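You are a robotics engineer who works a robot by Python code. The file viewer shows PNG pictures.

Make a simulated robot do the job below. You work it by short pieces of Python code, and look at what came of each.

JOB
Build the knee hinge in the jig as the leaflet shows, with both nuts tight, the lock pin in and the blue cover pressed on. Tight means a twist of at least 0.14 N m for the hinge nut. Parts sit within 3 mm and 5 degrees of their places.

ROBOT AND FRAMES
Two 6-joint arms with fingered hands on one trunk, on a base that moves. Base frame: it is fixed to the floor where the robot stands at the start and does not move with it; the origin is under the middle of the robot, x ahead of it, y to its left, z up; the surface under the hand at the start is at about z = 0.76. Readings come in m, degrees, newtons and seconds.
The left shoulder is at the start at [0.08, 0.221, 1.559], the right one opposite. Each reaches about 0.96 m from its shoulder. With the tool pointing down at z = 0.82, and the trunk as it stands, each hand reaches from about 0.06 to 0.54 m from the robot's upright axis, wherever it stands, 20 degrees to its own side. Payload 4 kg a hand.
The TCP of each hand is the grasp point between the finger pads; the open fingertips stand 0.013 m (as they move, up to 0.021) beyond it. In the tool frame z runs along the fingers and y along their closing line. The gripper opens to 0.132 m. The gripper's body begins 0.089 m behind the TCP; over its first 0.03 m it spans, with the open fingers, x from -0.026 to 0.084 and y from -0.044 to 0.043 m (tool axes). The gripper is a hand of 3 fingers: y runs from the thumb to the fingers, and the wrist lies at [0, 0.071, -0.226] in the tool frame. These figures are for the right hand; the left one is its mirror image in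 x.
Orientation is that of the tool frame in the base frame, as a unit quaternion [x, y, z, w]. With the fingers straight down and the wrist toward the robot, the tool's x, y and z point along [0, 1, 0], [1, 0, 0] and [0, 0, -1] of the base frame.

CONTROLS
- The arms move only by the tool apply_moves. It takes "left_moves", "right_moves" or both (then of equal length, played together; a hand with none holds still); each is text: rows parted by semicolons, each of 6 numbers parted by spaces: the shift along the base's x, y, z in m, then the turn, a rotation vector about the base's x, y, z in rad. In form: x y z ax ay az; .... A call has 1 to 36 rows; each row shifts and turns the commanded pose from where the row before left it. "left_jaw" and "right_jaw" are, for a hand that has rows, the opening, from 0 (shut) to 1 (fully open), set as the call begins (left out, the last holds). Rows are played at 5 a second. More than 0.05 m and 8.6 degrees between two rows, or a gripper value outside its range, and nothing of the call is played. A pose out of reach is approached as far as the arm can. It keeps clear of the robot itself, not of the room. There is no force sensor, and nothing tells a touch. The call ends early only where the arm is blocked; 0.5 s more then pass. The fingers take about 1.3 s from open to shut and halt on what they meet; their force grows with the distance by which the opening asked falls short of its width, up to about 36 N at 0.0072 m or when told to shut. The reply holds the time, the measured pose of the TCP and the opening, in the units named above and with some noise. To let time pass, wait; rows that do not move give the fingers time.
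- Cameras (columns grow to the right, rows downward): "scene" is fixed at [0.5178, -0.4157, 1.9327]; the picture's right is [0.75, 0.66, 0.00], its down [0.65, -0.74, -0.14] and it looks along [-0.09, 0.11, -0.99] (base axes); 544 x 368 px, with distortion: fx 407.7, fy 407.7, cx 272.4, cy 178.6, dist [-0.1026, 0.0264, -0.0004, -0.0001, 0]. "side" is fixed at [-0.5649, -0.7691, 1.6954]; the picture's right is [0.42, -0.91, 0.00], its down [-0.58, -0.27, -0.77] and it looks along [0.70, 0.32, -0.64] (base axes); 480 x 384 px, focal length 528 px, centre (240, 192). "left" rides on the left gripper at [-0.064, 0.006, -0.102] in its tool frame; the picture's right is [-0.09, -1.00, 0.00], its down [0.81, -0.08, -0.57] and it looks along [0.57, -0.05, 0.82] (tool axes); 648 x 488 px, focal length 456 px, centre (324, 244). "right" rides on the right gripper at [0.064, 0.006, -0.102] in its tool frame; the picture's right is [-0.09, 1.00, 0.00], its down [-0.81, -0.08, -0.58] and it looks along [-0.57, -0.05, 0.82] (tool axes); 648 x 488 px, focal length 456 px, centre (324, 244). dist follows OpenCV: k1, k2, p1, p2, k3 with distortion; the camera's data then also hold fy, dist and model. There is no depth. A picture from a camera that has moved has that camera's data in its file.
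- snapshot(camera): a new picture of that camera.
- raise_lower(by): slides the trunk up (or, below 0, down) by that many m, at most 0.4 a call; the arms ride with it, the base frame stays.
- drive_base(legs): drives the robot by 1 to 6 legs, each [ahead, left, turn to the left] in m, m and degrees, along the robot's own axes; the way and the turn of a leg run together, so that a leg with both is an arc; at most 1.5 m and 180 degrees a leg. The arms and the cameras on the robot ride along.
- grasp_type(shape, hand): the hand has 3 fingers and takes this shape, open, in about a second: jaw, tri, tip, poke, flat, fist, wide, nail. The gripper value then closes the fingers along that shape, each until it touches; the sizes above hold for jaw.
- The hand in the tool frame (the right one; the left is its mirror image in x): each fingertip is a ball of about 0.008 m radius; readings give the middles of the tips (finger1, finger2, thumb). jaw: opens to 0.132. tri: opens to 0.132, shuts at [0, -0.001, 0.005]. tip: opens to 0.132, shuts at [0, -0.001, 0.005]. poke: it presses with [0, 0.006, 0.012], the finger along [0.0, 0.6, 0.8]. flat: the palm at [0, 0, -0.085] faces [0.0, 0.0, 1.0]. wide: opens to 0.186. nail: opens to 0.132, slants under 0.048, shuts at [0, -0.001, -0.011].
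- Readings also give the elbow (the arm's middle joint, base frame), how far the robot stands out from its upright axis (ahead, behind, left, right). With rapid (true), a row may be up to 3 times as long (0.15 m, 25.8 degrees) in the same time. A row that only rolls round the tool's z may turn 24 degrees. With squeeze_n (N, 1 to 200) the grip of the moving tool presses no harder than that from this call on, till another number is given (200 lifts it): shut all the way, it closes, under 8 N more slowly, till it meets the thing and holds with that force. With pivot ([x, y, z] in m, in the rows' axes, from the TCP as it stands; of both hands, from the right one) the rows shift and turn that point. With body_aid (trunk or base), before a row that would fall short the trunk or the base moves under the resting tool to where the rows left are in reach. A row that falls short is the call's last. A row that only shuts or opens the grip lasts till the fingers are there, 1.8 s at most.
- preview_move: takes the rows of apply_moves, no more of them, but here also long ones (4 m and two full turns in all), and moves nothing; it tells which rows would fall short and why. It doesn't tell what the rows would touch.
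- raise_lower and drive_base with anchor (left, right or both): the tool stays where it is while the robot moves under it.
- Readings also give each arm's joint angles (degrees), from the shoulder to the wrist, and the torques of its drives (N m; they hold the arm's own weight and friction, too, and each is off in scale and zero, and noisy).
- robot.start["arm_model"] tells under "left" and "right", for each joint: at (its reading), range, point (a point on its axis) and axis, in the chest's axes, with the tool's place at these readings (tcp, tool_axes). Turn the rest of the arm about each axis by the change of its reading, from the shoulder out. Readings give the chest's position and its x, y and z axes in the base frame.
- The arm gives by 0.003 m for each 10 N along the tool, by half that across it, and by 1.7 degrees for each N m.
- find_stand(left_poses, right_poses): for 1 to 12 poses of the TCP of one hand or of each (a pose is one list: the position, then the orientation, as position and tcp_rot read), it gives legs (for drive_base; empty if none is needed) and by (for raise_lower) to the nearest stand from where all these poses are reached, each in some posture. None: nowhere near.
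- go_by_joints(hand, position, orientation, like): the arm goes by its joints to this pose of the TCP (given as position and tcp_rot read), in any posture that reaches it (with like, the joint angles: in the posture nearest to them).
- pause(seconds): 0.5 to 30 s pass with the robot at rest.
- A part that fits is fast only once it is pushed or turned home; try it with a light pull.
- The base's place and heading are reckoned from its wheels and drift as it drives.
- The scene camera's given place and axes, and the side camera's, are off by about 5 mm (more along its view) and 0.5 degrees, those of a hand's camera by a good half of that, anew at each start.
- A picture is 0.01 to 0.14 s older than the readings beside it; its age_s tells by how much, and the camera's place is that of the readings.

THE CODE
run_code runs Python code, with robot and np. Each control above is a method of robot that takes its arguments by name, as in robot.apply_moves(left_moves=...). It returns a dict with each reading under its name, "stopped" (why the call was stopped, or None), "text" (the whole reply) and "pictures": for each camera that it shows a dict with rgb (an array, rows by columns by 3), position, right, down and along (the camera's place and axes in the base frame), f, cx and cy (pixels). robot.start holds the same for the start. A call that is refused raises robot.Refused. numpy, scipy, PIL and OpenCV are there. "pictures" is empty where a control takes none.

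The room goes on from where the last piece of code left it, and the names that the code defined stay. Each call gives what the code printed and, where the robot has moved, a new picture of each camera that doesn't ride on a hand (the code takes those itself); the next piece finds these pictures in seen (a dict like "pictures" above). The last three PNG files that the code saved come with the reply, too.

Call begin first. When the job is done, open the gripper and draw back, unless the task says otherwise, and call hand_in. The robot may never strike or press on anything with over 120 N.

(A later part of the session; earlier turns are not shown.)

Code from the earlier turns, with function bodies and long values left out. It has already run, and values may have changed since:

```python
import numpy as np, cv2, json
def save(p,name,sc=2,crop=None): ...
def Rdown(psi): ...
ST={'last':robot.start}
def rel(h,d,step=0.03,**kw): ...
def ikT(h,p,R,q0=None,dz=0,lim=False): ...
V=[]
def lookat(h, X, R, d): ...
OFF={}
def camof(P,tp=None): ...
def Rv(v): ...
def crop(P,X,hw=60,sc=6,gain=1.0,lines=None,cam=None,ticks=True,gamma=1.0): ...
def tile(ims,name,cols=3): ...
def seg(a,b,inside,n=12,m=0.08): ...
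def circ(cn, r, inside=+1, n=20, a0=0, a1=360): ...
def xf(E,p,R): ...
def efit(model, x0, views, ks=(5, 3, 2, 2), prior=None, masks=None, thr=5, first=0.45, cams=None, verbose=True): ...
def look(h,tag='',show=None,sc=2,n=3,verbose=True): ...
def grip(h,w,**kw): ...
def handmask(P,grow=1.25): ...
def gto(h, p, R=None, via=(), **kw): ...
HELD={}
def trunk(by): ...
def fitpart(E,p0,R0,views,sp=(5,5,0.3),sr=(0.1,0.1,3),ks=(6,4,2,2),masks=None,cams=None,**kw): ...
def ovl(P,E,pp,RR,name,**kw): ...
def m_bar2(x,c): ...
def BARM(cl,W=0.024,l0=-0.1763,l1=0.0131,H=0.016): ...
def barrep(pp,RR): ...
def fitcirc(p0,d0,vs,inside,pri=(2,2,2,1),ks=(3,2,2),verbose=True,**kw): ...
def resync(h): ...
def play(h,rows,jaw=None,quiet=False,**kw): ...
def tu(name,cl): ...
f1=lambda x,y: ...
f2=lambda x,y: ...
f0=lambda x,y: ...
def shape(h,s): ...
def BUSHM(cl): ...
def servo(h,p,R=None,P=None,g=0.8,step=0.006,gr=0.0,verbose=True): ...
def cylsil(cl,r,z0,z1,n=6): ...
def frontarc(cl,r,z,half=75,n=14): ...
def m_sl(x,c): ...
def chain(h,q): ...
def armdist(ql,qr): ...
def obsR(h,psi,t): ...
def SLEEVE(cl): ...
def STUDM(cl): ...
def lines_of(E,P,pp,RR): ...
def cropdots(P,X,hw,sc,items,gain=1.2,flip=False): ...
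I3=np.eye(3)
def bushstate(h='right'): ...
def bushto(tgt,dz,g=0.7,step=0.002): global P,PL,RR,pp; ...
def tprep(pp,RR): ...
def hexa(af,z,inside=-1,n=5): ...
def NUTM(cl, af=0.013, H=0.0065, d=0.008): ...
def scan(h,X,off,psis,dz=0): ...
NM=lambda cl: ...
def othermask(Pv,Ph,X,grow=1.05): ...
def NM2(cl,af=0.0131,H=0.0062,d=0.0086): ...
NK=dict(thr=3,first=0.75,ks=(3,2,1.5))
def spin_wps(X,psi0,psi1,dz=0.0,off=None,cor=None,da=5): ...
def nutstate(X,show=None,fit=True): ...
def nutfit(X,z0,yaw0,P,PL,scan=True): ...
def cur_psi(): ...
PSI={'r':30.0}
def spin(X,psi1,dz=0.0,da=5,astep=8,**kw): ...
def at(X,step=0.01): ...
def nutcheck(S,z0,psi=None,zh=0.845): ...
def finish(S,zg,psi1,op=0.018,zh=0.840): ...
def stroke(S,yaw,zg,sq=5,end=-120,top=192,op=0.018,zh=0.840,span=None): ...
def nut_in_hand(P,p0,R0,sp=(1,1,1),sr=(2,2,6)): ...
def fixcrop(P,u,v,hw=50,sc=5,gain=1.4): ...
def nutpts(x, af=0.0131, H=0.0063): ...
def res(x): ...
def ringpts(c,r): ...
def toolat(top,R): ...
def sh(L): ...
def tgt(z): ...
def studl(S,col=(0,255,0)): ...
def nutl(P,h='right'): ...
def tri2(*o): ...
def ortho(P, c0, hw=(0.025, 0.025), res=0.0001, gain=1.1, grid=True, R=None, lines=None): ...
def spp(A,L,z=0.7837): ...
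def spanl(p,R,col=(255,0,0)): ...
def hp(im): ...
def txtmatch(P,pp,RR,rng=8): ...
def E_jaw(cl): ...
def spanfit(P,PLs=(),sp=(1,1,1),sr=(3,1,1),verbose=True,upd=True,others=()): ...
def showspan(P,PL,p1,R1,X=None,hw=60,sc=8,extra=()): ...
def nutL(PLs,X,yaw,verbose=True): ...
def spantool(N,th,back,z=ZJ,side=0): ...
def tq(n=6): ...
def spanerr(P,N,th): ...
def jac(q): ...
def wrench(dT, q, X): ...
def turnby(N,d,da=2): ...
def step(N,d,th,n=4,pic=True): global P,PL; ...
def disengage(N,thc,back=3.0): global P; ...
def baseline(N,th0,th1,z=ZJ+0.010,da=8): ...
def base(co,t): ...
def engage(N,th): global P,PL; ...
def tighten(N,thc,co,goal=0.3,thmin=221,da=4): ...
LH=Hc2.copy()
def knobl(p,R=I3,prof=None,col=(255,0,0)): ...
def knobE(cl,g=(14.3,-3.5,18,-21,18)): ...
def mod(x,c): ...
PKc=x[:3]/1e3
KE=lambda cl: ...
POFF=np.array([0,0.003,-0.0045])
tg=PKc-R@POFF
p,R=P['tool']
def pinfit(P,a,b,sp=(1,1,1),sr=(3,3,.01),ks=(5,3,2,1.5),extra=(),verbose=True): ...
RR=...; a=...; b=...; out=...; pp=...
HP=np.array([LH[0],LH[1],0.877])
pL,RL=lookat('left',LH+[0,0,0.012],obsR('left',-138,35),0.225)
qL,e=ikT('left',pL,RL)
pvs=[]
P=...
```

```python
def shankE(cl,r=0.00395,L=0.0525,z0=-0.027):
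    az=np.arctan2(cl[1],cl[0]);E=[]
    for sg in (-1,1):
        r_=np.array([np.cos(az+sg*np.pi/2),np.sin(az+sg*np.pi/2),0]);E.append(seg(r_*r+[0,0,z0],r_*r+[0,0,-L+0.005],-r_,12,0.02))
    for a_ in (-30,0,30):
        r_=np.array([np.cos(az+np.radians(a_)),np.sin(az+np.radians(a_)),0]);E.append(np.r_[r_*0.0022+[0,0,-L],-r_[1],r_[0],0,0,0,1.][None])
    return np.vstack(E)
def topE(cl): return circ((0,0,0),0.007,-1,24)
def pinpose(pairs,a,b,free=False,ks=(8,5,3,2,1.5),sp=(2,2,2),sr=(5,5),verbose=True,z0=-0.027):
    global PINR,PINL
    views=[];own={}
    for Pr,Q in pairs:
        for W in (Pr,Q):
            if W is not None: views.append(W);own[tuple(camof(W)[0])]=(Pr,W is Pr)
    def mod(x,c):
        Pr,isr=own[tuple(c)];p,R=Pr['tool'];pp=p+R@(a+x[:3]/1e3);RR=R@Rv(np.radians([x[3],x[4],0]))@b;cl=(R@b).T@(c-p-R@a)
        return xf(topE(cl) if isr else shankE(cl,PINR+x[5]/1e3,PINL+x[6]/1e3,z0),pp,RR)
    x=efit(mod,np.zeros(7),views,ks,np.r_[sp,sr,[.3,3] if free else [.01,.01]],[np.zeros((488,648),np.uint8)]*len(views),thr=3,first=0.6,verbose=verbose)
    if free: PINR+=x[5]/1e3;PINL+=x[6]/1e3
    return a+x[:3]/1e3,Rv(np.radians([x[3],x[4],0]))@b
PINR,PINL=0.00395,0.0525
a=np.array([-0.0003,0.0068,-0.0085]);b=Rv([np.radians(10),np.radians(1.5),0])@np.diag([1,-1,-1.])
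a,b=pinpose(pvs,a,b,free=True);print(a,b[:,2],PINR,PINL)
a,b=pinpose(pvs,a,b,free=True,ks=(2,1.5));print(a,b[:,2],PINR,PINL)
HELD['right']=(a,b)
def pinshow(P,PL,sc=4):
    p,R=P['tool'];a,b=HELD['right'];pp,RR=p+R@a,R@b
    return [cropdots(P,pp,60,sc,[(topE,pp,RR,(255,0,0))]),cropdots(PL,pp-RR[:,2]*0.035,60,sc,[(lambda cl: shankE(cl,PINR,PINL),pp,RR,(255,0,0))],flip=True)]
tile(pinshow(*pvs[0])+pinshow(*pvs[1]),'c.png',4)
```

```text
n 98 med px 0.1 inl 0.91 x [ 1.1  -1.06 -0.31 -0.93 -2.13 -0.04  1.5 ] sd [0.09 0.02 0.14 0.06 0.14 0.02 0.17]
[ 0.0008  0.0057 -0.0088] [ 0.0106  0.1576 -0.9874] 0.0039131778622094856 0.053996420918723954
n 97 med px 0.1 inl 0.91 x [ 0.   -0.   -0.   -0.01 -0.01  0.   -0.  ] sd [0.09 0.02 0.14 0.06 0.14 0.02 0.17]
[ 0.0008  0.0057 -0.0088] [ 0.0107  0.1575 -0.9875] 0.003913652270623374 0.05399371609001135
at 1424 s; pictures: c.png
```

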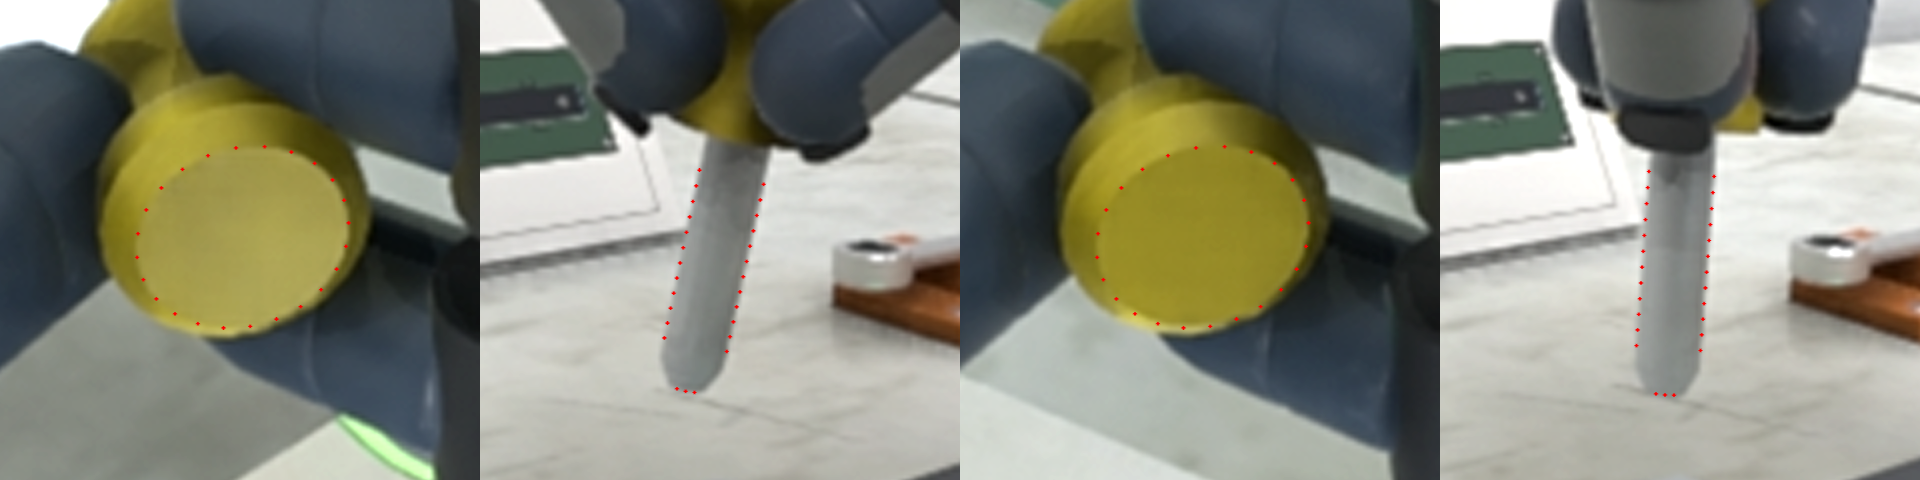

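```python
def pintool(tip,ax,psi=-125):
    a,b=HELD['right'];R0=Rdown(psi);u=R0@b[:,2];ax=np.array(ax)/np.linalg.norm(ax);w=np.cross(u,ax);R=Rv(w/np.linalg.norm(w)*np.arcsin(np.linalg.norm(w)))@R0
    return np.array(tip)-R@(a-b[:,2]*PINL),R
def pinrep(P,PL=None,fit=True):
    if fit:
        a,b=pinpose([(P,PL)],*HELD['right'],ks=(4,2,1.5),sp=(.3,.7,.3),sr=(2,.7),verbose=False);HELD['right']=(a,b)
    p,R=P['tool'];a,b=HELD['right'];pp,RR=p+R@a,R@b;tip=pp-RR[:,2]*PINL
    print('  tip-hole',((tip-LH)*1e3).round(2),'axis',RR[:2,2].round(3),'true-cmd',((p-P['cmd'][0])*1e3).round(2),'tq',ST['last']['right_joint torques'],'top in tool',(a*1e3).round(1));return pp,RR
AX=np.array([-0.012,0.014,1]);OFF['right']=np.array([-0.0003,-0.0012,0.0022])
p_,R_=pintool(LH+[0,0,0.008],AX);gto('right',p_,R_,via=[(HP,Rdown(-110))],step=0.01,quiet=True)
P=look('right');PL=look('left');pinrep(P,PL)
p_,R_=pintool(LH+[0,0,0.002],AX);P=servo('right',p_,R_,P,gr=1,step=0.003,g=1);PL=look('left',verbose=False);pinrep(P,PL)
out=pinshow(P,PL)
p_,R_=pintool(LH+[0,0,-0.002],AX);P=servo('right',p_,R_,P,step=0.0015,g=0.8);pinrep(P,fit=False);PL=look('left',verbose=False)
out+=pinshow(P,PL);tile(out,'c.png',4)
```

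```text
#556 right n=60 e=0.09 d=[ 0.33  0.39 -0.04  0.01  0.01 -0.07] tool=[558.62  20.59 863.35] true-cmd=[-0.01 -1.41  2.01] [ 0.08 -0.03  0.06]
#557 left n=59 e=0.06 d=[-1.22 -1.07  0.52 -0.06  0.03  0.  ] tool=[484.03  84.83 854.75] true-cmd=[-0.16 -2.53  2.81] [0.06 0.32 0.07]
  tip-hole [ 0.26 -0.04  7.53] axis [-0.012  0.009] true-cmd [-0.01 -1.41  2.01] tq [-1.19, 8.19, 0.69, 7.4, 0.25, 0.18, 0.04] top in tool [ 0.8  5.8 -8.5]
  servo err [-0.24 -0.09  0.85] [-0.11  0.12  0.03] n 59 true-cmd [-0.25 -1.5   2.85]
  tip-hole [-0.58  0.4   2.65] axis [-0.008  0.006] true-cmd [-0.25 -1.5   2.85] tq [0.01, 7.07, 0.78, 7.22, 0.41, 0.33, -0.02] top in tool [ 0.7  5.8 -8.3]
  servo err [-0.75 -1.12 -0.58] [0.33 0.27 0.01] n 61 true-cmd [-0.92 -2.63  2.27]
  tip-hole [-0.96 -0.86 -2.6 ] axis [-0.007  0.008] true-cmd [-0.92 -2.63  2.27] tq [0.03, 8.97, 0.8, 7.06, 0.32, 0.49, -0.05] top in tool [ 0.7  5.8 -8.3]
at 1430 s; pictures: scene, side, c.png
```

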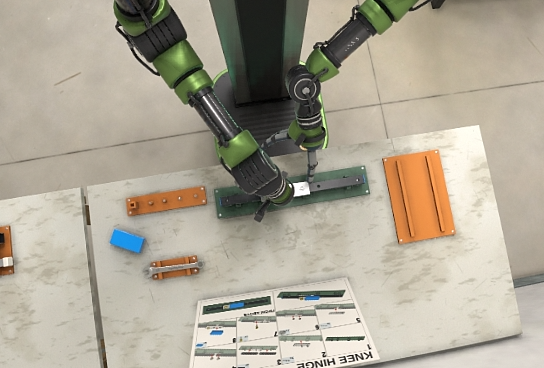

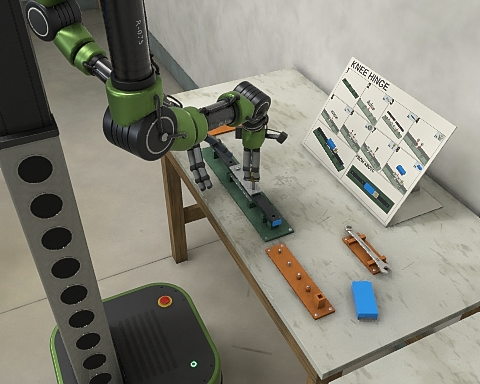

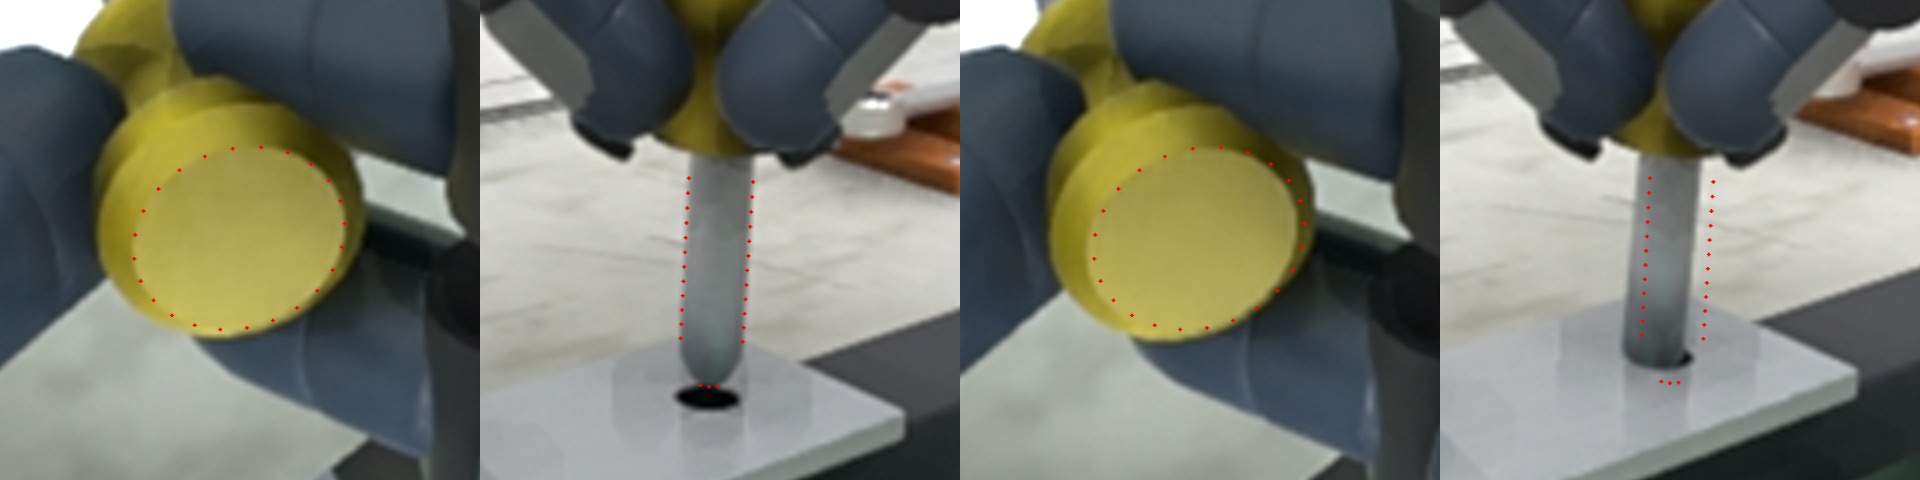

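```python
print(V[-2]['me'][0],V[-2]['tool'][0],V[-1]['me'][0],V[-1]['tool'][0],V[-3]['tool'][0])
P=look('right');PL=look('left')
p,R=P['tool'];a,b=HELD['right'];pp,RR=p+R@a,R@b
tile([cropdots(PL,LH+[0,0,0.012],50,8,[(lambda cl: shankE(cl,PINR,PINL),pp,RR,(255,0,0)),(circ((0,0,0),0.0042,1,24),LH,I3,(0,255,0))],flip=True)],'c.png',1)
save(P,'r.png',1.5)
```

```text
[0.5571 0.0194 0.8535] [0.5578 0.0196 0.8534] [0.4839 0.0846 0.855 ] [0.4837 0.0846 0.8548] [0.484  0.0847 0.8547]
#562 right n=61 e=0.07 d=[-0.36 -0.49 -0.04  0.    0.02  0.03] tool=[557.75  19.62 853.38] true-cmd=[-0.93 -2.62  2.28] [-0.14  0.1   0.1 ]
#563 left n=62 e=0.05 d=[-1.38 -1.17  0.54 -0.07  0.03 -0.  ] tool=[483.67  84.66 854.77] true-cmd=[-0.51 -2.7   2.84] [0.06 0.3  0.06]
at 1430 s; pictures: c.png, r.png
```

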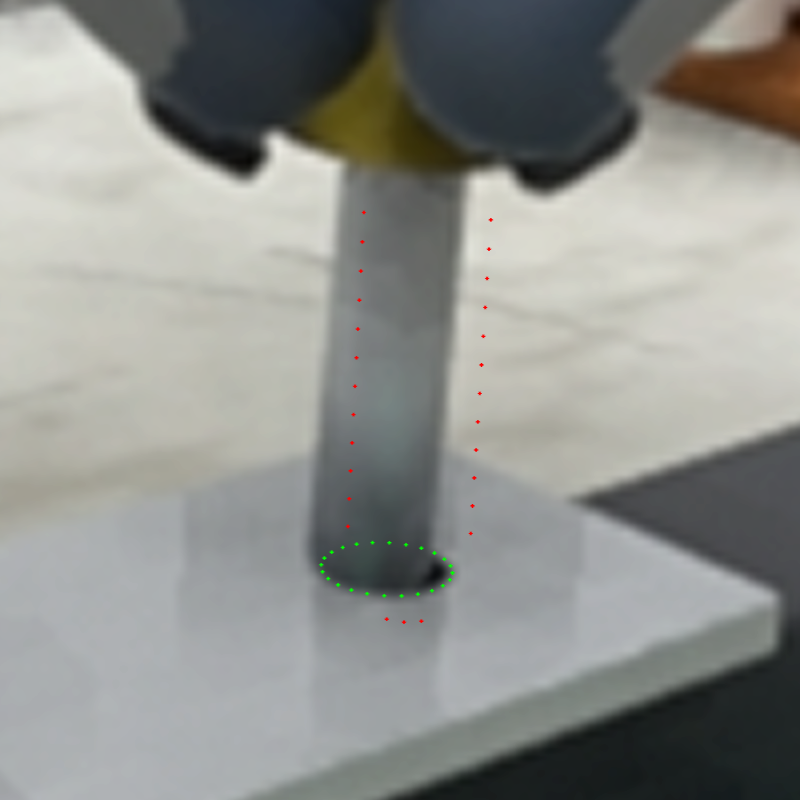

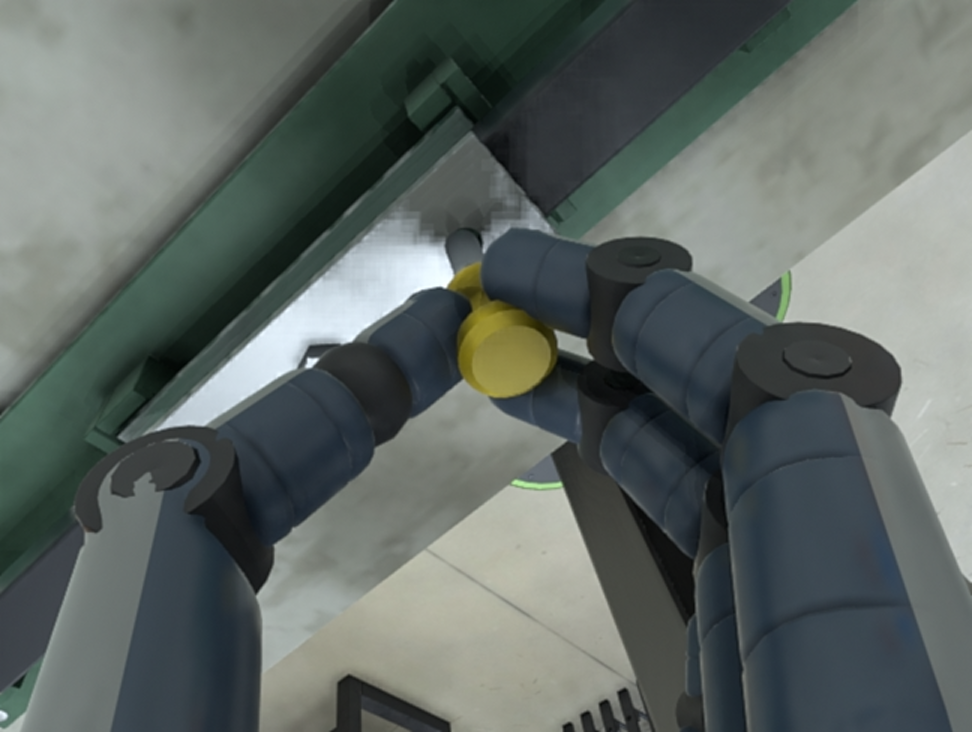

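```python
def shankE(cl,r=0.00395,L=0.0525,z0=-0.027):
    az=np.arctan2(cl[1],cl[0]);E=[];z1=-L+0.005 if VIS[0] is None else max(-L+0.005,VIS[0])
    for sg in (-1,1):
        r_=np.array([np.cos(az+sg*np.pi/2),np.sin(az+sg*np.pi/2),0]);E.append(seg(r_*r+[0,0,z0],r_*r+[0,0,z1],-r_,12,0.02))
    if VIS[0] is None:
        for a_ in (-30,0,30):
            r_=np.array([np.cos(az+np.radians(a_)),np.sin(az+np.radians(a_)),0]);E.append(np.r_[r_*0.0022+[0,0,-L],-r_[1],r_[0],0,0,0,1.][None])
    return np.vstack(E)
VIS=[None]
def pinrep(P,PL=None,fit=True):
    p,R=P['tool'];a,b=HELD['right'];top=p+R@a
    VIS[0]=None if top[2]-PINL>0.8125 else min(-0.029,0.8125-top[2])
    if fit:
        a,b=pinpose([(P,PL)],*HELD['right'],ks=(6,4,2,1.5),sp=(.5,.7,.25),sr=(2,.7),verbose=False);HELD['right']=(a,b)
    pp,RR=p+R@a,R@b;u=RR[:,2];tip=pp-u*PINL;X_=pp-u*(pp[2]-LH[2])/u[2]
    print('  depth %.2f'%((LH[2]-tip[2])*1e3),'axis at plate-hole',((X_-LH)[:2]*1e3).round(2),'axis',u[:2].round(3),'true-cmd',((p-P['cmd'][0])*1e3).round(2),'tq',ST['last']['right_joint torques'],'top in tool',(a*1e3).round(1));return pp,RR
pinrep(P,PL);out=pinshow(P,PL)
for z in (-0.001,-0.004):
    p_,R_=pintool(LH+[0,0,z],AX);P=servo('right',p_,R_,P,gr=1,step=0.001,g=0.8);PL=look('left',verbose=False);pinrep(P,PL);out+=pinshow(P,PL)
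tile(out[0::2]+out[1::2],'c.png',3)
```

```text
depth 2.47 axis at plate-hole [0.4  1.37] axis [-0.03  -0.026] true-cmd [-0.93 -2.62  2.28] tq [0.03, 8.97, 0.8, 7.06, 0.32, 0.49, -0.05] top in tool [ 0.7  5.3 -8.5]
  servo err [ 0.45  0.54 -0.36] [ 0.2   0.04 -0.01] n 61 true-cmd [-0.42 -2.    1.91]
  depth 1.18 axis at plate-hole [0.7  1.44] axis [-0.018 -0.007] true-cmd [-0.42 -2.    1.91] tq [-0.98, 9.02, 0.86, 7.85, 0.23, 0.17, 0.04] top in tool [ 0.7  5.6 -8.6]
  servo err [-0.38 -0.12  1.01] [-0.11  0.08 -0.  ] n 53 true-cmd [-0.89 -2.23  2.92]
  depth 2.54 axis at plate-hole [0.5  1.94] axis [-0.061 -0.049] true-cmd [-0.89 -2.23  2.92] tq [-0.83, 9.79, 0.94, 6.92, 0.22, 0.75, -0.1] top in tool [ 0.1  7.5 -8.5]
at 1432 s; pictures: scene, side, c.png
```

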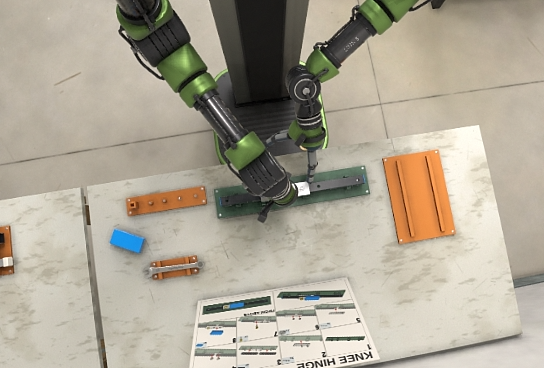

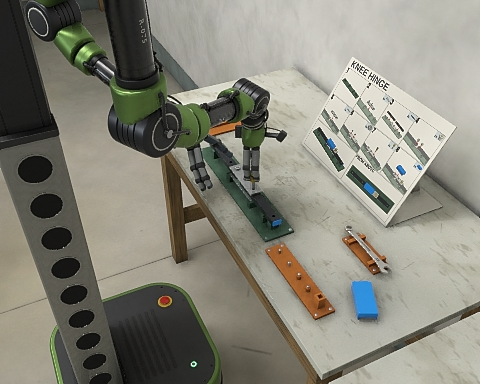

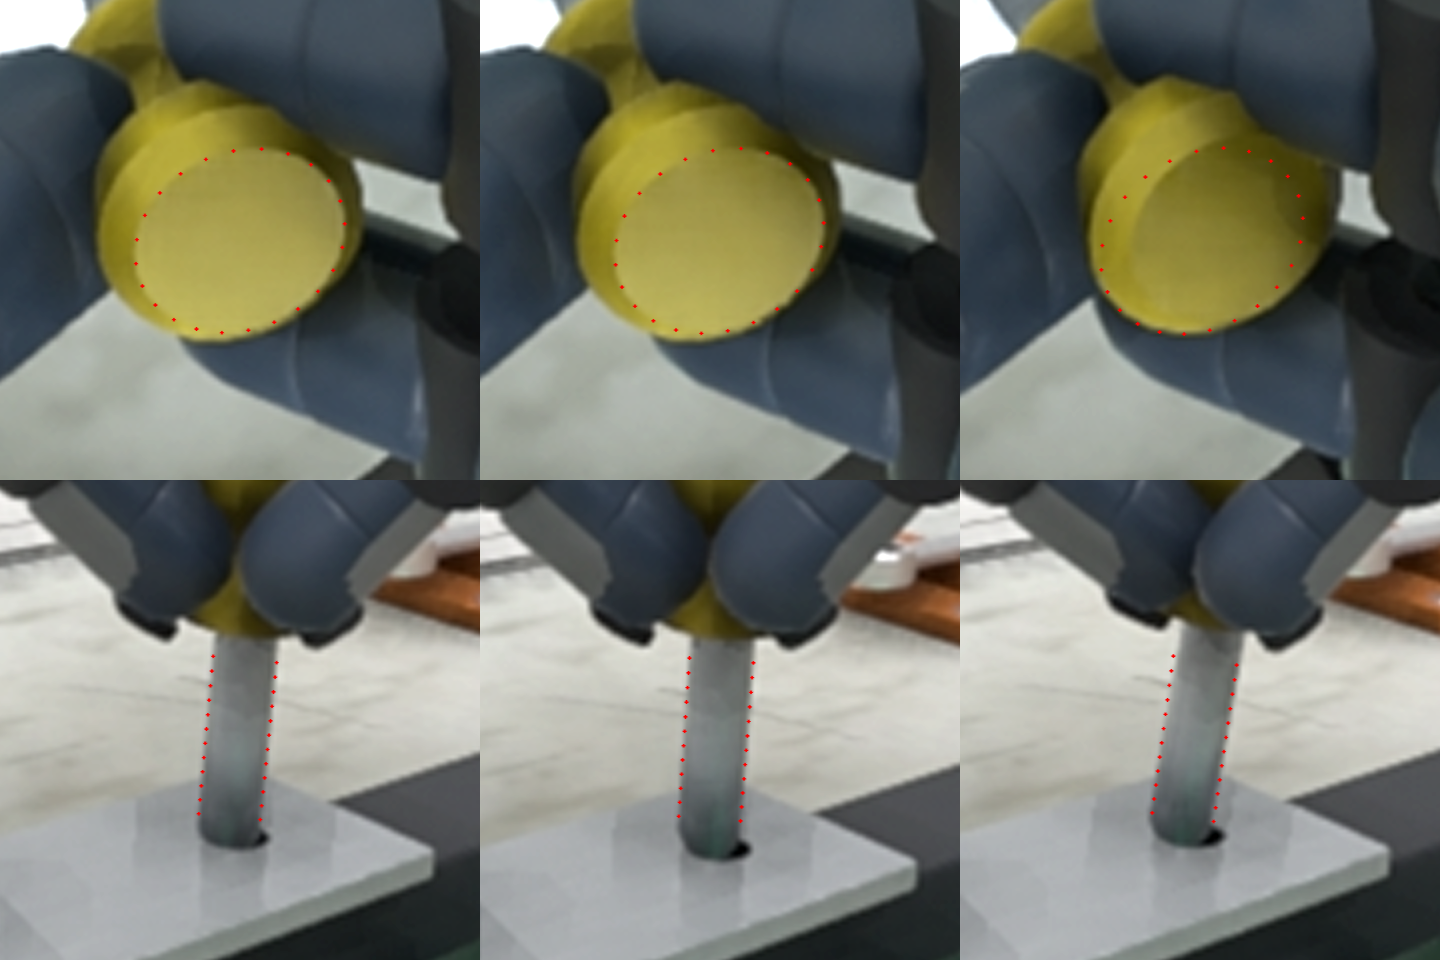

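```python
print(P['tips'],P['w'])
out=[crop(P,P['tool'][0]+P['tool'][1]@[0,0.003,0.01],90,5,1.2),np.ascontiguousarray(crop(PL,LH+[0,0,0.025],75,6,1.4,ticks=False)[::-1,::-1])]
tile(out,'c.png',2)
```

```text
[[ 0.0112  0.009   0.0051]
 [-0.0123  0.0078  0.0045]
 [-0.0001 -0.0053  0.0012]] 0.0033
at 1432 s; pictures: c.png
```

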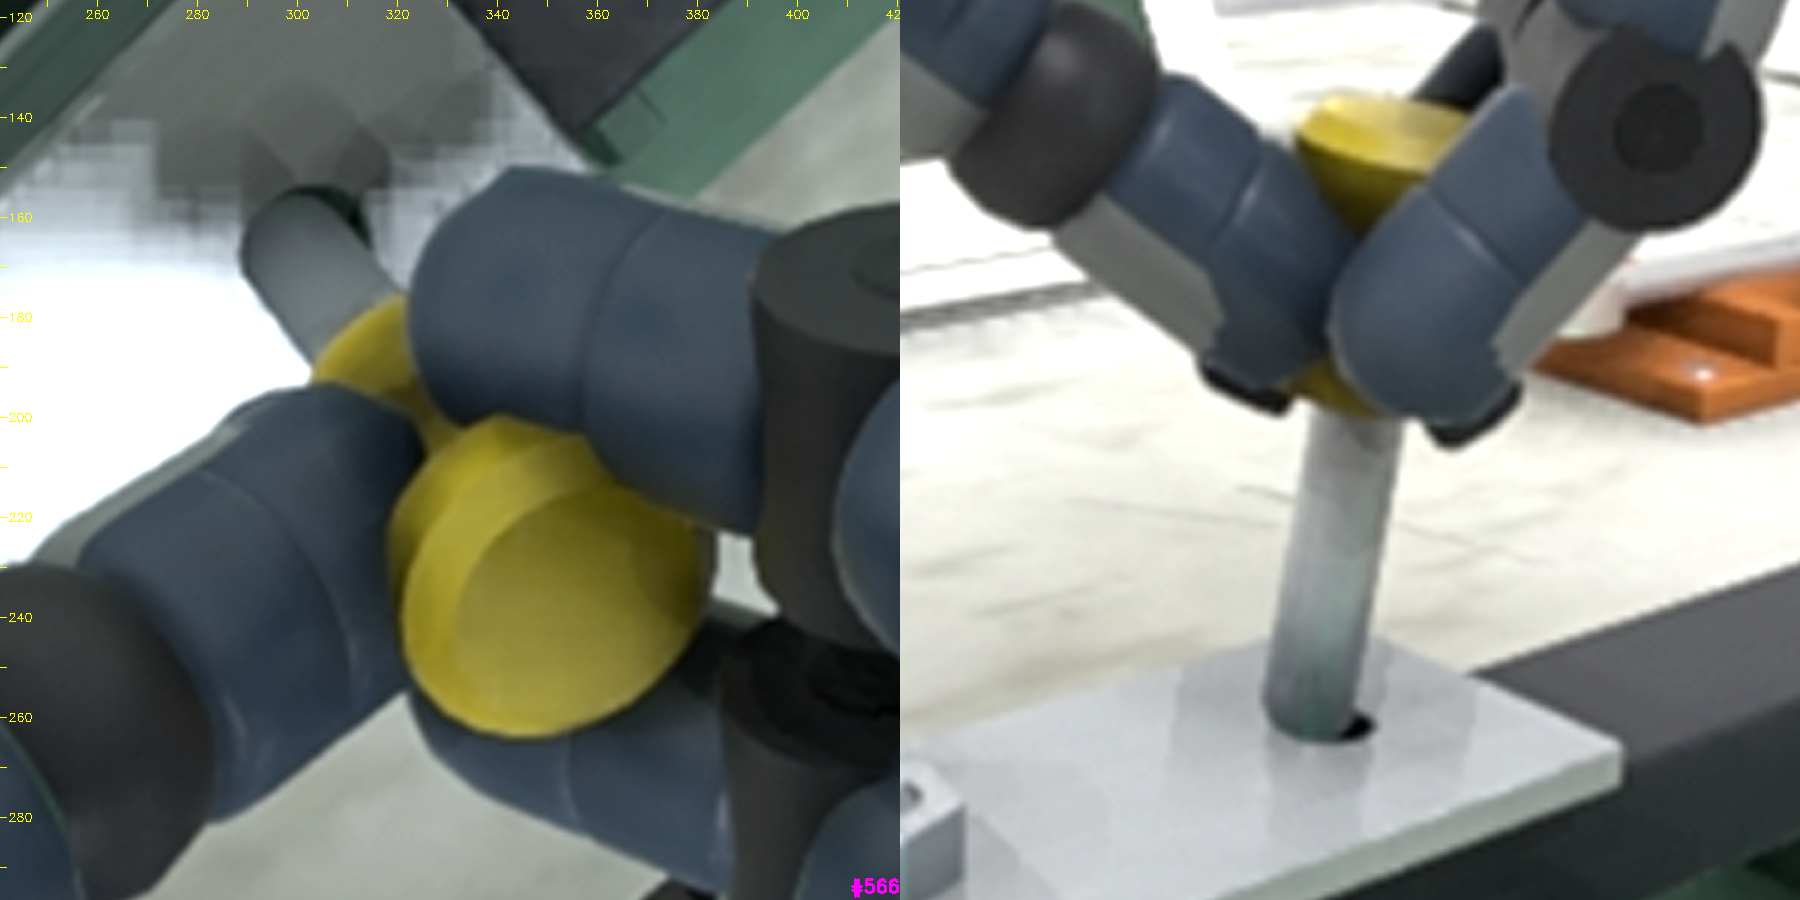

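```python
def rightE(cl):
    E=[circ((0,0,0),0.007,-1,24)];cl2=cl+[0,0,0.045];az=np.arctan2(cl2[1],cl2[0])
    zlo=-0.0500 if VIS[0] is None else max(-0.050,VIS[0]-0.001)
    if zlo<-0.036:
        r_=np.array([np.cos(az+SIDE*np.pi/2),np.sin(az+SIDE*np.pi/2),0]);E.append(seg(r_*PINR+[0,0,-0.034],r_*PINR+[0,0,zlo],-r_,8,0.02))
    if zlo<-0.049:
        for a_ in np.linspace(-70,70,9):
            r_=np.array([np.cos(az+np.radians(a_)),np.sin(az+np.radians(a_)),0]);E.append(np.r_[r_*PINR+[0,0,ZCH],-r_[1],r_[0],0,-r_][None])
    return np.vstack(E)
SIDE=1;ZCH=-0.0507;topE=rightE
grip('right',0,n=3,squeeze_n=8)
rel('right',[0,0,0.004],0.0015,quiet=True)
P=look('right');PL=look('left',verbose=False);print(P['tips'])
a,b=HELD['right'];p,R=P['tool'];VIS[0]=None
a,b=pinpose([(P,PL)],a,b,ks=(10,6,4,2,1.5),sp=(1,2,1),sr=(4,2));HELD['right']=(a,b);pinrep(P,PL,fit=False)
def pinshow(P,PL,sc=4):
    p,R=P['tool'];a,b=HELD['right'];pp,RR=p+R@a,R@b;hc=(circ((0,0,0),0.0042,1,24),LH,I3,(0,255,0))
    return [cropdots(P,pp-RR[:,2]*0.02,75,sc,[(rightE,pp,RR,(255,0,0)),hc]),cropdots(PL,pp-RR[:,2]*0.035,50,sc*3//2,[(lambda cl: shankE(cl,PINR,PINL),pp,RR,(255,0,0)),hc],flip=True)]
tile(pinshow(P,PL,6),'c.png',2)
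```

```text
r t=1432.7 p=[0.5577 0.0197 0.8525] yaw=-125.4 z=[-0.096 -0.215 -0.972] err_mm=[-0.8 -2.4  2.9] err_deg=[-0.   0.2  0.2] w=0.0024 q=[-29  -6   0  85  11 -54 149] ch=1.567 stop=None
  tips [[0.0123, 0.0083, 0.0033], [-0.0124, 0.0064, 0.004], [-0.0003, -0.0062, 0.0019]]
#568 right n=54 e=0.08 d=[ 0.75  0.03 -0.56  0.   -0.01 -0.04] tool=[558.43  20.07 855.07] true-cmd=[-0.14 -2.05  1.51] [0.04 0.08 0.07]
[[ 0.0123  0.0083  0.0033]
 [-0.0124  0.0064  0.004 ]
 [ 0.0006 -0.0069  0.003 ]]
n 64 med px 0.06 inl 0.97 x [ 0.7  -0.08 -0.09 -1.87  0.72  0.    0.  ] sd [0.06 0.03 0.08 0.06 0.08 0.01 0.01]
  depth -0.06 axis at plate-hole [1.69 0.18] axis [-0.055 -0.017] true-cmd [-0.14 -2.05  1.51] tq [0.02, 7.85, 1.02, 7.59, 0.33, 0.11, -0.06] top in tool [ 0.8  7.5 -8.6]
at 1434 s; pictures: scene, side, c.png
```

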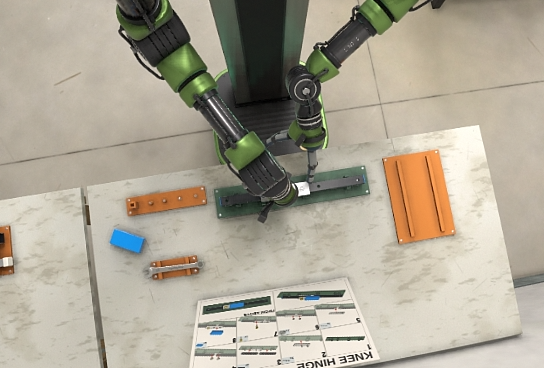

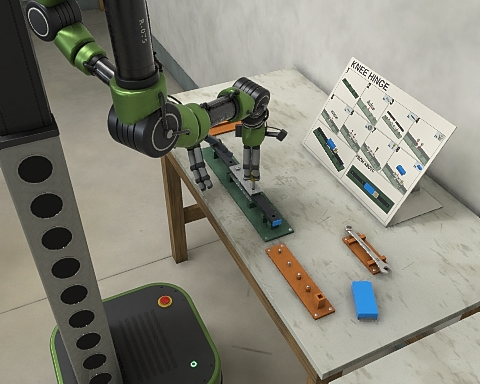

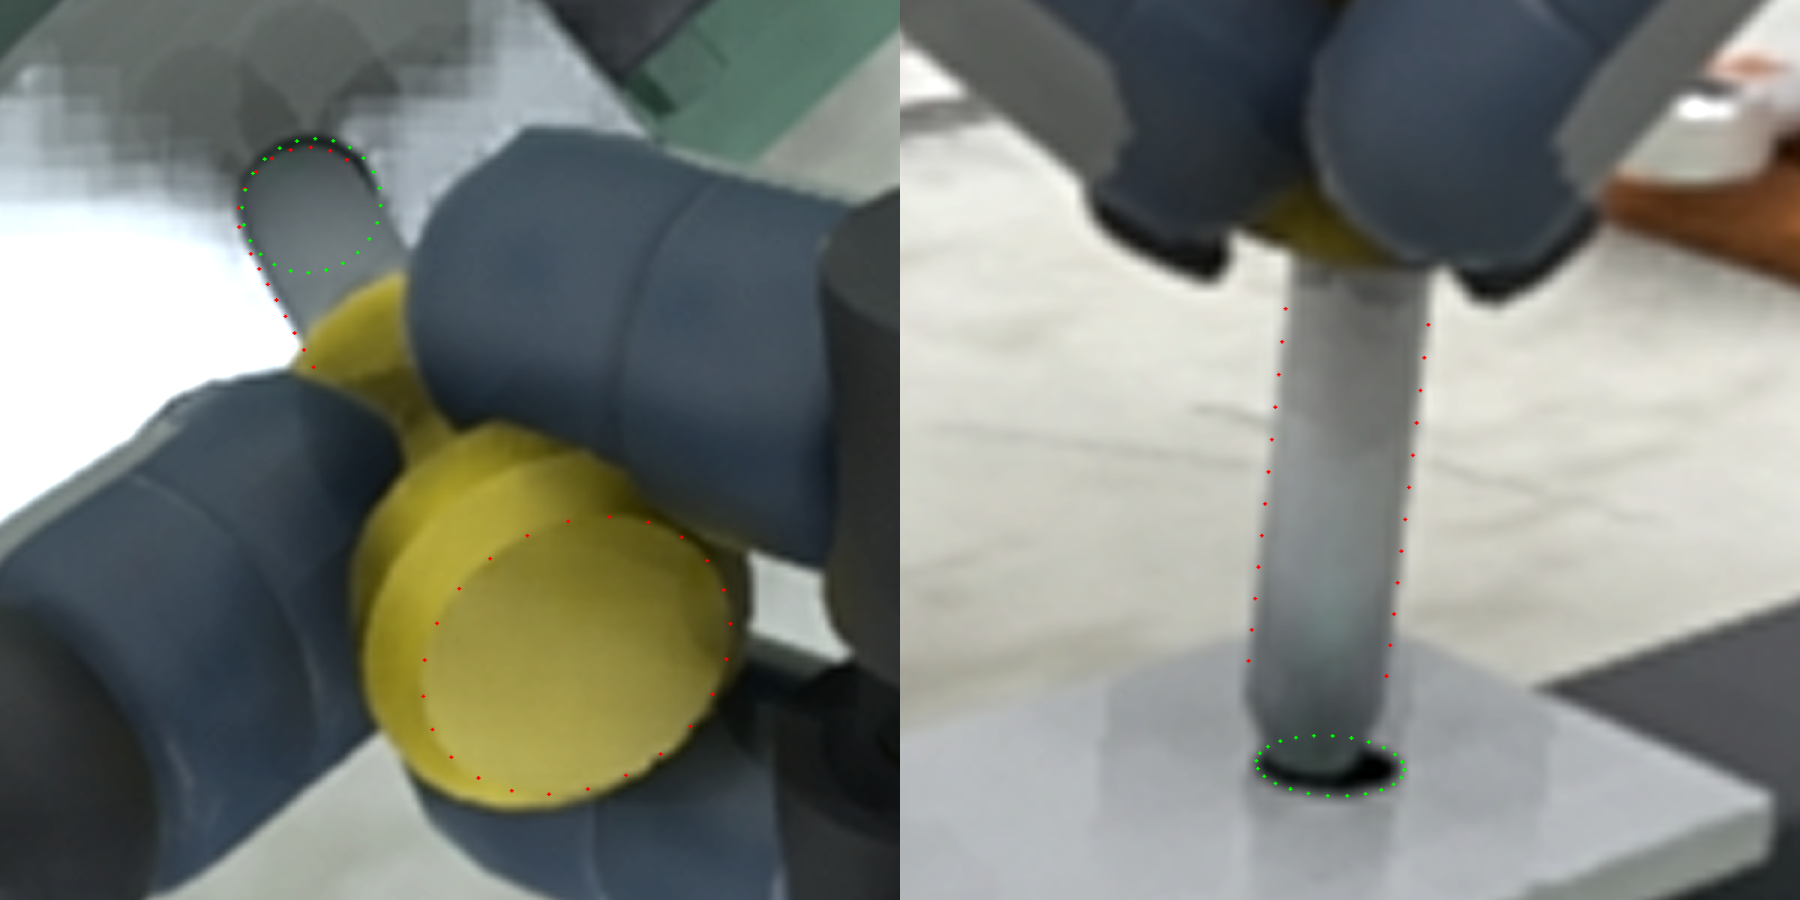

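```python
def pinrep(P,PL=None,fit=True):
    p,R=P['tool'];a,b=HELD['right'];top=p+R@a
    VIS[0]=None if top[2]-PINL>0.8125 else min(-0.029,0.8125-top[2])
    if top[2]-PINL>0.8085 and VIS[0] is not None: VIS[0]=-0.0495
    if fit:
        a,b=pinpose([(P,PL)],*HELD['right'],ks=(7,4,2,1.5),sp=(.5,1,.3),sr=(2,1),verbose=False);HELD['right']=(a,b)
    pp,RR=p+R@a,R@b;u=RR[:,2];tip=pp-u*PINL;X_=pp-u*(pp[2]-LH[2])/u[2]
    print('  depth %.2f'%((LH[2]-tip[2])*1e3),'axis at plate-hole',((X_-LH)[:2]*1e3).round(2),'axis',u[:2].round(3),'true-cmd',((p-P['cmd'][0])*1e3).round(2),'tq',ST['last']['right_joint torques'][1:6:2],'top in tool',(a*1e3).round(1));return (LH[2]-tip[2]),(X_-LH)[:2],u
out=[]
for it in range(4):
    p_,R_=pintool(LH+[0,0,0.001],AX);P=servo('right',p_,R_,P,gr=1 if it==0 else 0,step=0.001,g=0.8,verbose=False);PL=look('left',verbose=False);dp,e,u=pinrep(P,PL)
    if np.linalg.norm(e)<0.0004: break
out+=pinshow(P,PL)
for z in (0.001,0.0025,0.004):
    p_,R_=pintool(LH+[0,0,-z],AX);P=servo('right',p_,R_,P,step=0.001,g=0.6,verbose=False);PL=look('left',verbose=False);dp,e,u=pinrep(P,PL)
    if np.linalg.norm(e)>0.0011 or np.linalg.norm(u[:2]-AX[:2])>0.04: break
out+=pinshow(P,PL);tile(out,'c.png',2)
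```

```text
depth -0.81 axis at plate-hole [0.81 0.82] axis [-0.011  0.009] true-cmd [ 0.26 -1.83  1.65] tq [9.47, 7.05, 0.08] top in tool [ 0.9  6.6 -8.5]
  depth -0.19 axis at plate-hole [-0.7   0.44] axis [-0.006  0.014] true-cmd [-0.42 -1.77  1.17] tq [8.58, 7.93, 0.25] top in tool [ 0.8  6.2 -8.3]
  depth -1.21 axis at plate-hole [-0.27  0.58] axis [0.    0.015] true-cmd [-0.07 -1.23  1.4 ] tq [9.23, 7.4, 0.06] top in tool [ 0.8  6.1 -8.3]
  depth -0.82 axis at plate-hole [-2.31 -1.91] axis [0.031 0.043] true-cmd [-0.19 -1.38  1.2 ] tq [8.19, 7.76, 0.08] top in tool [ 1.   6.4 -8.1]
  depth 0.48 axis at plate-hole [-1.92 -2.32] axis [0.028 0.064] true-cmd [-0.07 -1.53  1.43] tq [9.26, 7.07, 0.14] top in tool [ 0.6  6.1 -8.2]
at 1437 s; pictures: scene, side, c.png
```

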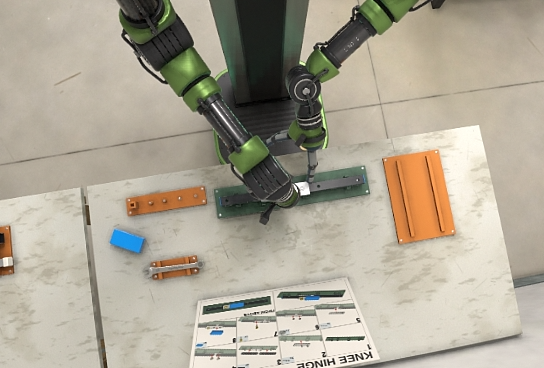

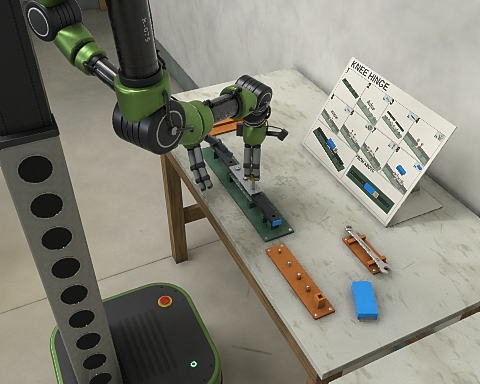

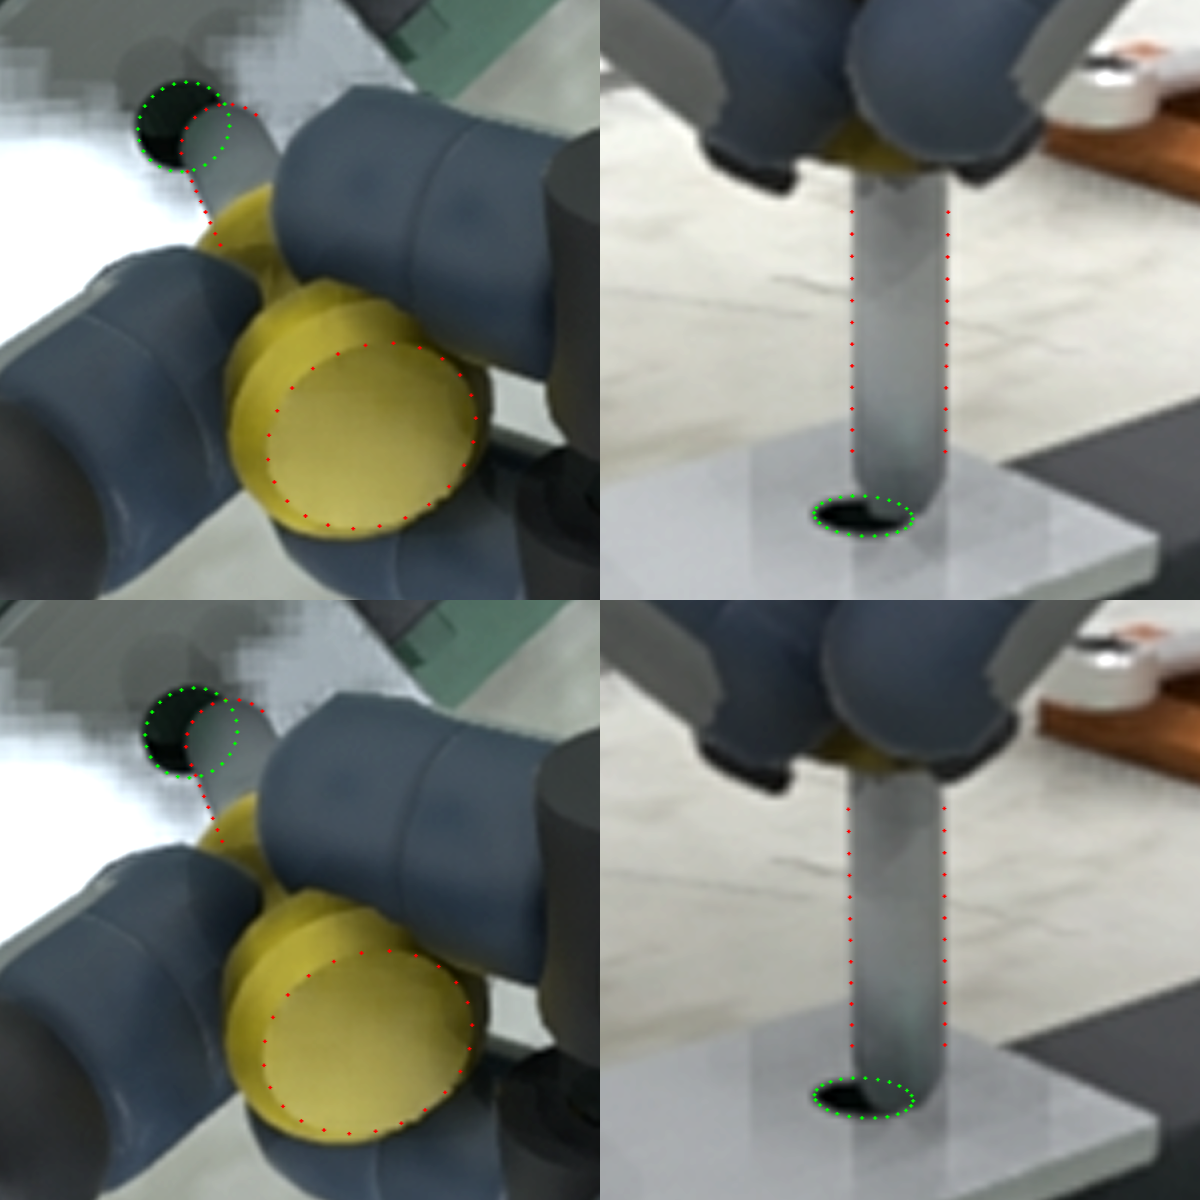

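```python
rel('right',[0,0,0.004],0.002,quiet=True)
grip('right',0,n=4,squeeze_n=15)
for k in range(5):
    ST['last']=robot.pause(seconds=1.5);P=look('right',verbose=False);PL=look('left',verbose=False);pinrep(P,PL);print('     ',P['tips'][:,1:].ravel())
tile(pinshow(P,PL),'c.png',2)
```

```text
r t=1439.1 p=[0.5569 0.0206 0.8588] yaw=-125.3 z=[-0.132 -0.242 -0.961] err_mm=[-1.5 -1.4  1.2] err_deg=[ 0.2 -0.1  0.3] w=0.0001 q=[-30  -4   0  85  10 -58 150] ch=1.565 stop=None
  tips [[0.0121, 0.0073, 0.0047], [-0.0122, 0.0041, 0.0037], [0.0002, -0.0038, 0.0028]]
  depth -3.42 axis at plate-hole [-2.02 -2.82] axis [-0.003  0.061] true-cmd [-0.57 -1.5   1.1 ] tq [9.31, 7.38, 0.16] top in tool [-0.2  7.2 -8.2]
      [ 0.0073  0.0047  0.0041  0.0037 -0.0038  0.0028]
  depth -3.33 axis at plate-hole [-1.93 -2.81] axis [-0.008  0.061] true-cmd [-0.61 -1.51  1.05] tq [9.04, 7.3, 0.16] top in tool [-0.3  7.3 -8.1]
      [ 0.0073  0.0047  0.0041  0.0037 -0.0038  0.0028]
  depth -3.40 axis at plate-hole [-2.17 -2.68] axis [-0.     0.059] true-cmd [-0.62 -1.52  1.05] tq [8.88, 7.35, 0.2] top in tool [-0.1  7.2 -8.2]
      [ 0.0073  0.0047  0.0041  0.0037 -0.0038  0.0028]
  depth -3.46 axis at plate-hole [-2.18 -2.68] axis [0.003 0.059] true-cmd [-0.59 -1.51  1.07] tq [8.88, 7.31, 0.19] top in tool [-0.   7.1 -8.3]
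      [ 0.0073  0.0047  0.0041  0.0037 -0.0038  0.0028]
  depth -3.40 axis at plate-hole [-1.98 -2.79] axis [-0.004  0.06 ] true-cmd [-0.62 -1.52  1.05] tq [9.09, 7.24, 0.13] top in tool [-0.2  7.2 -8.2]
      [ 0.0073  0.0047  0.0041  0.0037 -0.0038  0.0028]
at 1447 s; pictures: scene, side, c.png
```

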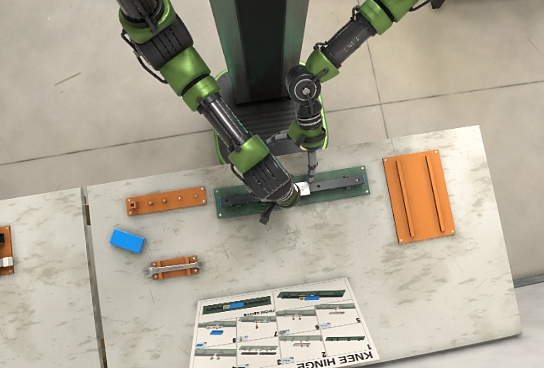

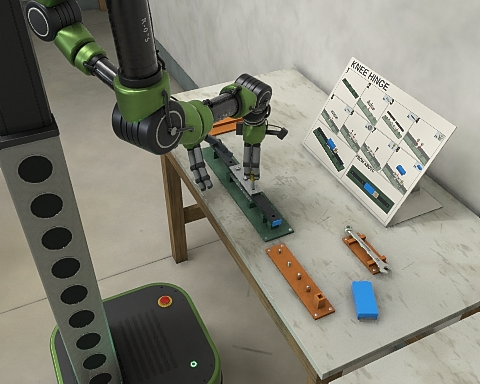

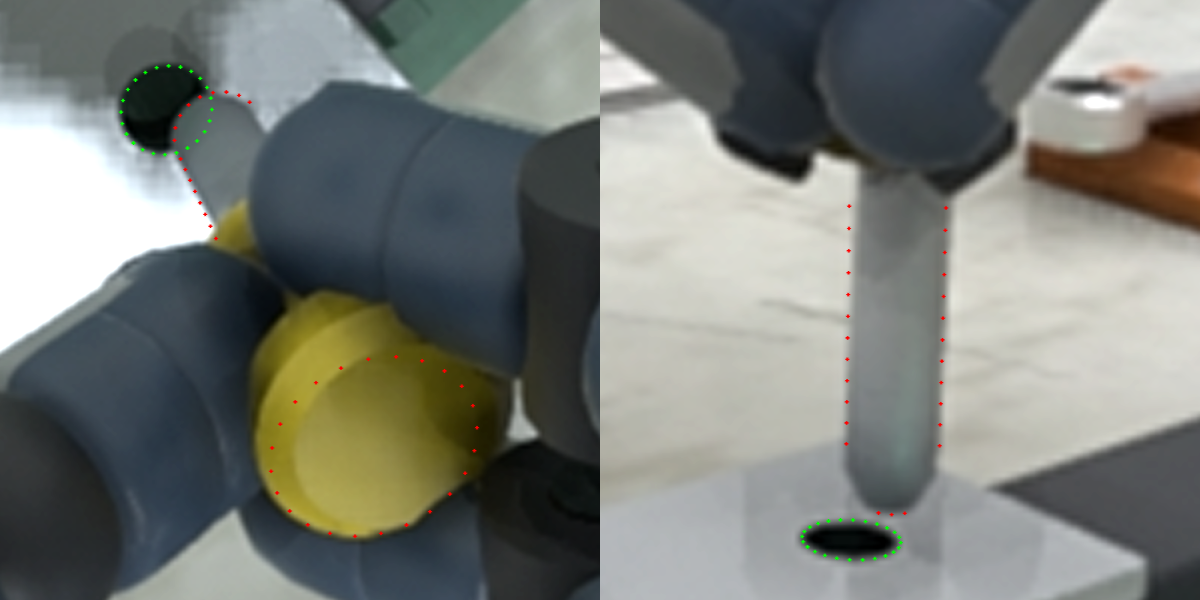

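```python
a,b=HELD['right'];p,R=P['tool']
a=a+[0,0.0014,0];b=Rv([np.radians(2.0),0,0])@b
a,b=pinpose([(P,PL)],a,b,ks=(3,2,1.5),sp=(1,1,.6),sr=(3,3));HELD['right']=(a,b);pinrep(P,PL,fit=False)
tile(pinshow(P,PL,6),'c.png',2)
```

```text
n 65 med px 0.12 inl 0.89 x [ 0.45  0.13  0.31  0.1  -0.63  0.   -0.  ] sd [0.07 0.03 0.09 0.06 0.1  0.01 0.01]
  depth -3.45 axis at plate-hole [-1.8  -2.25] axis [-0.017  0.024] true-cmd [-0.62 -1.52  1.05] tq [9.09, 7.24, 0.13] top in tool [ 0.3  8.8 -7.9]
at 1447 s; pictures: c.png
```

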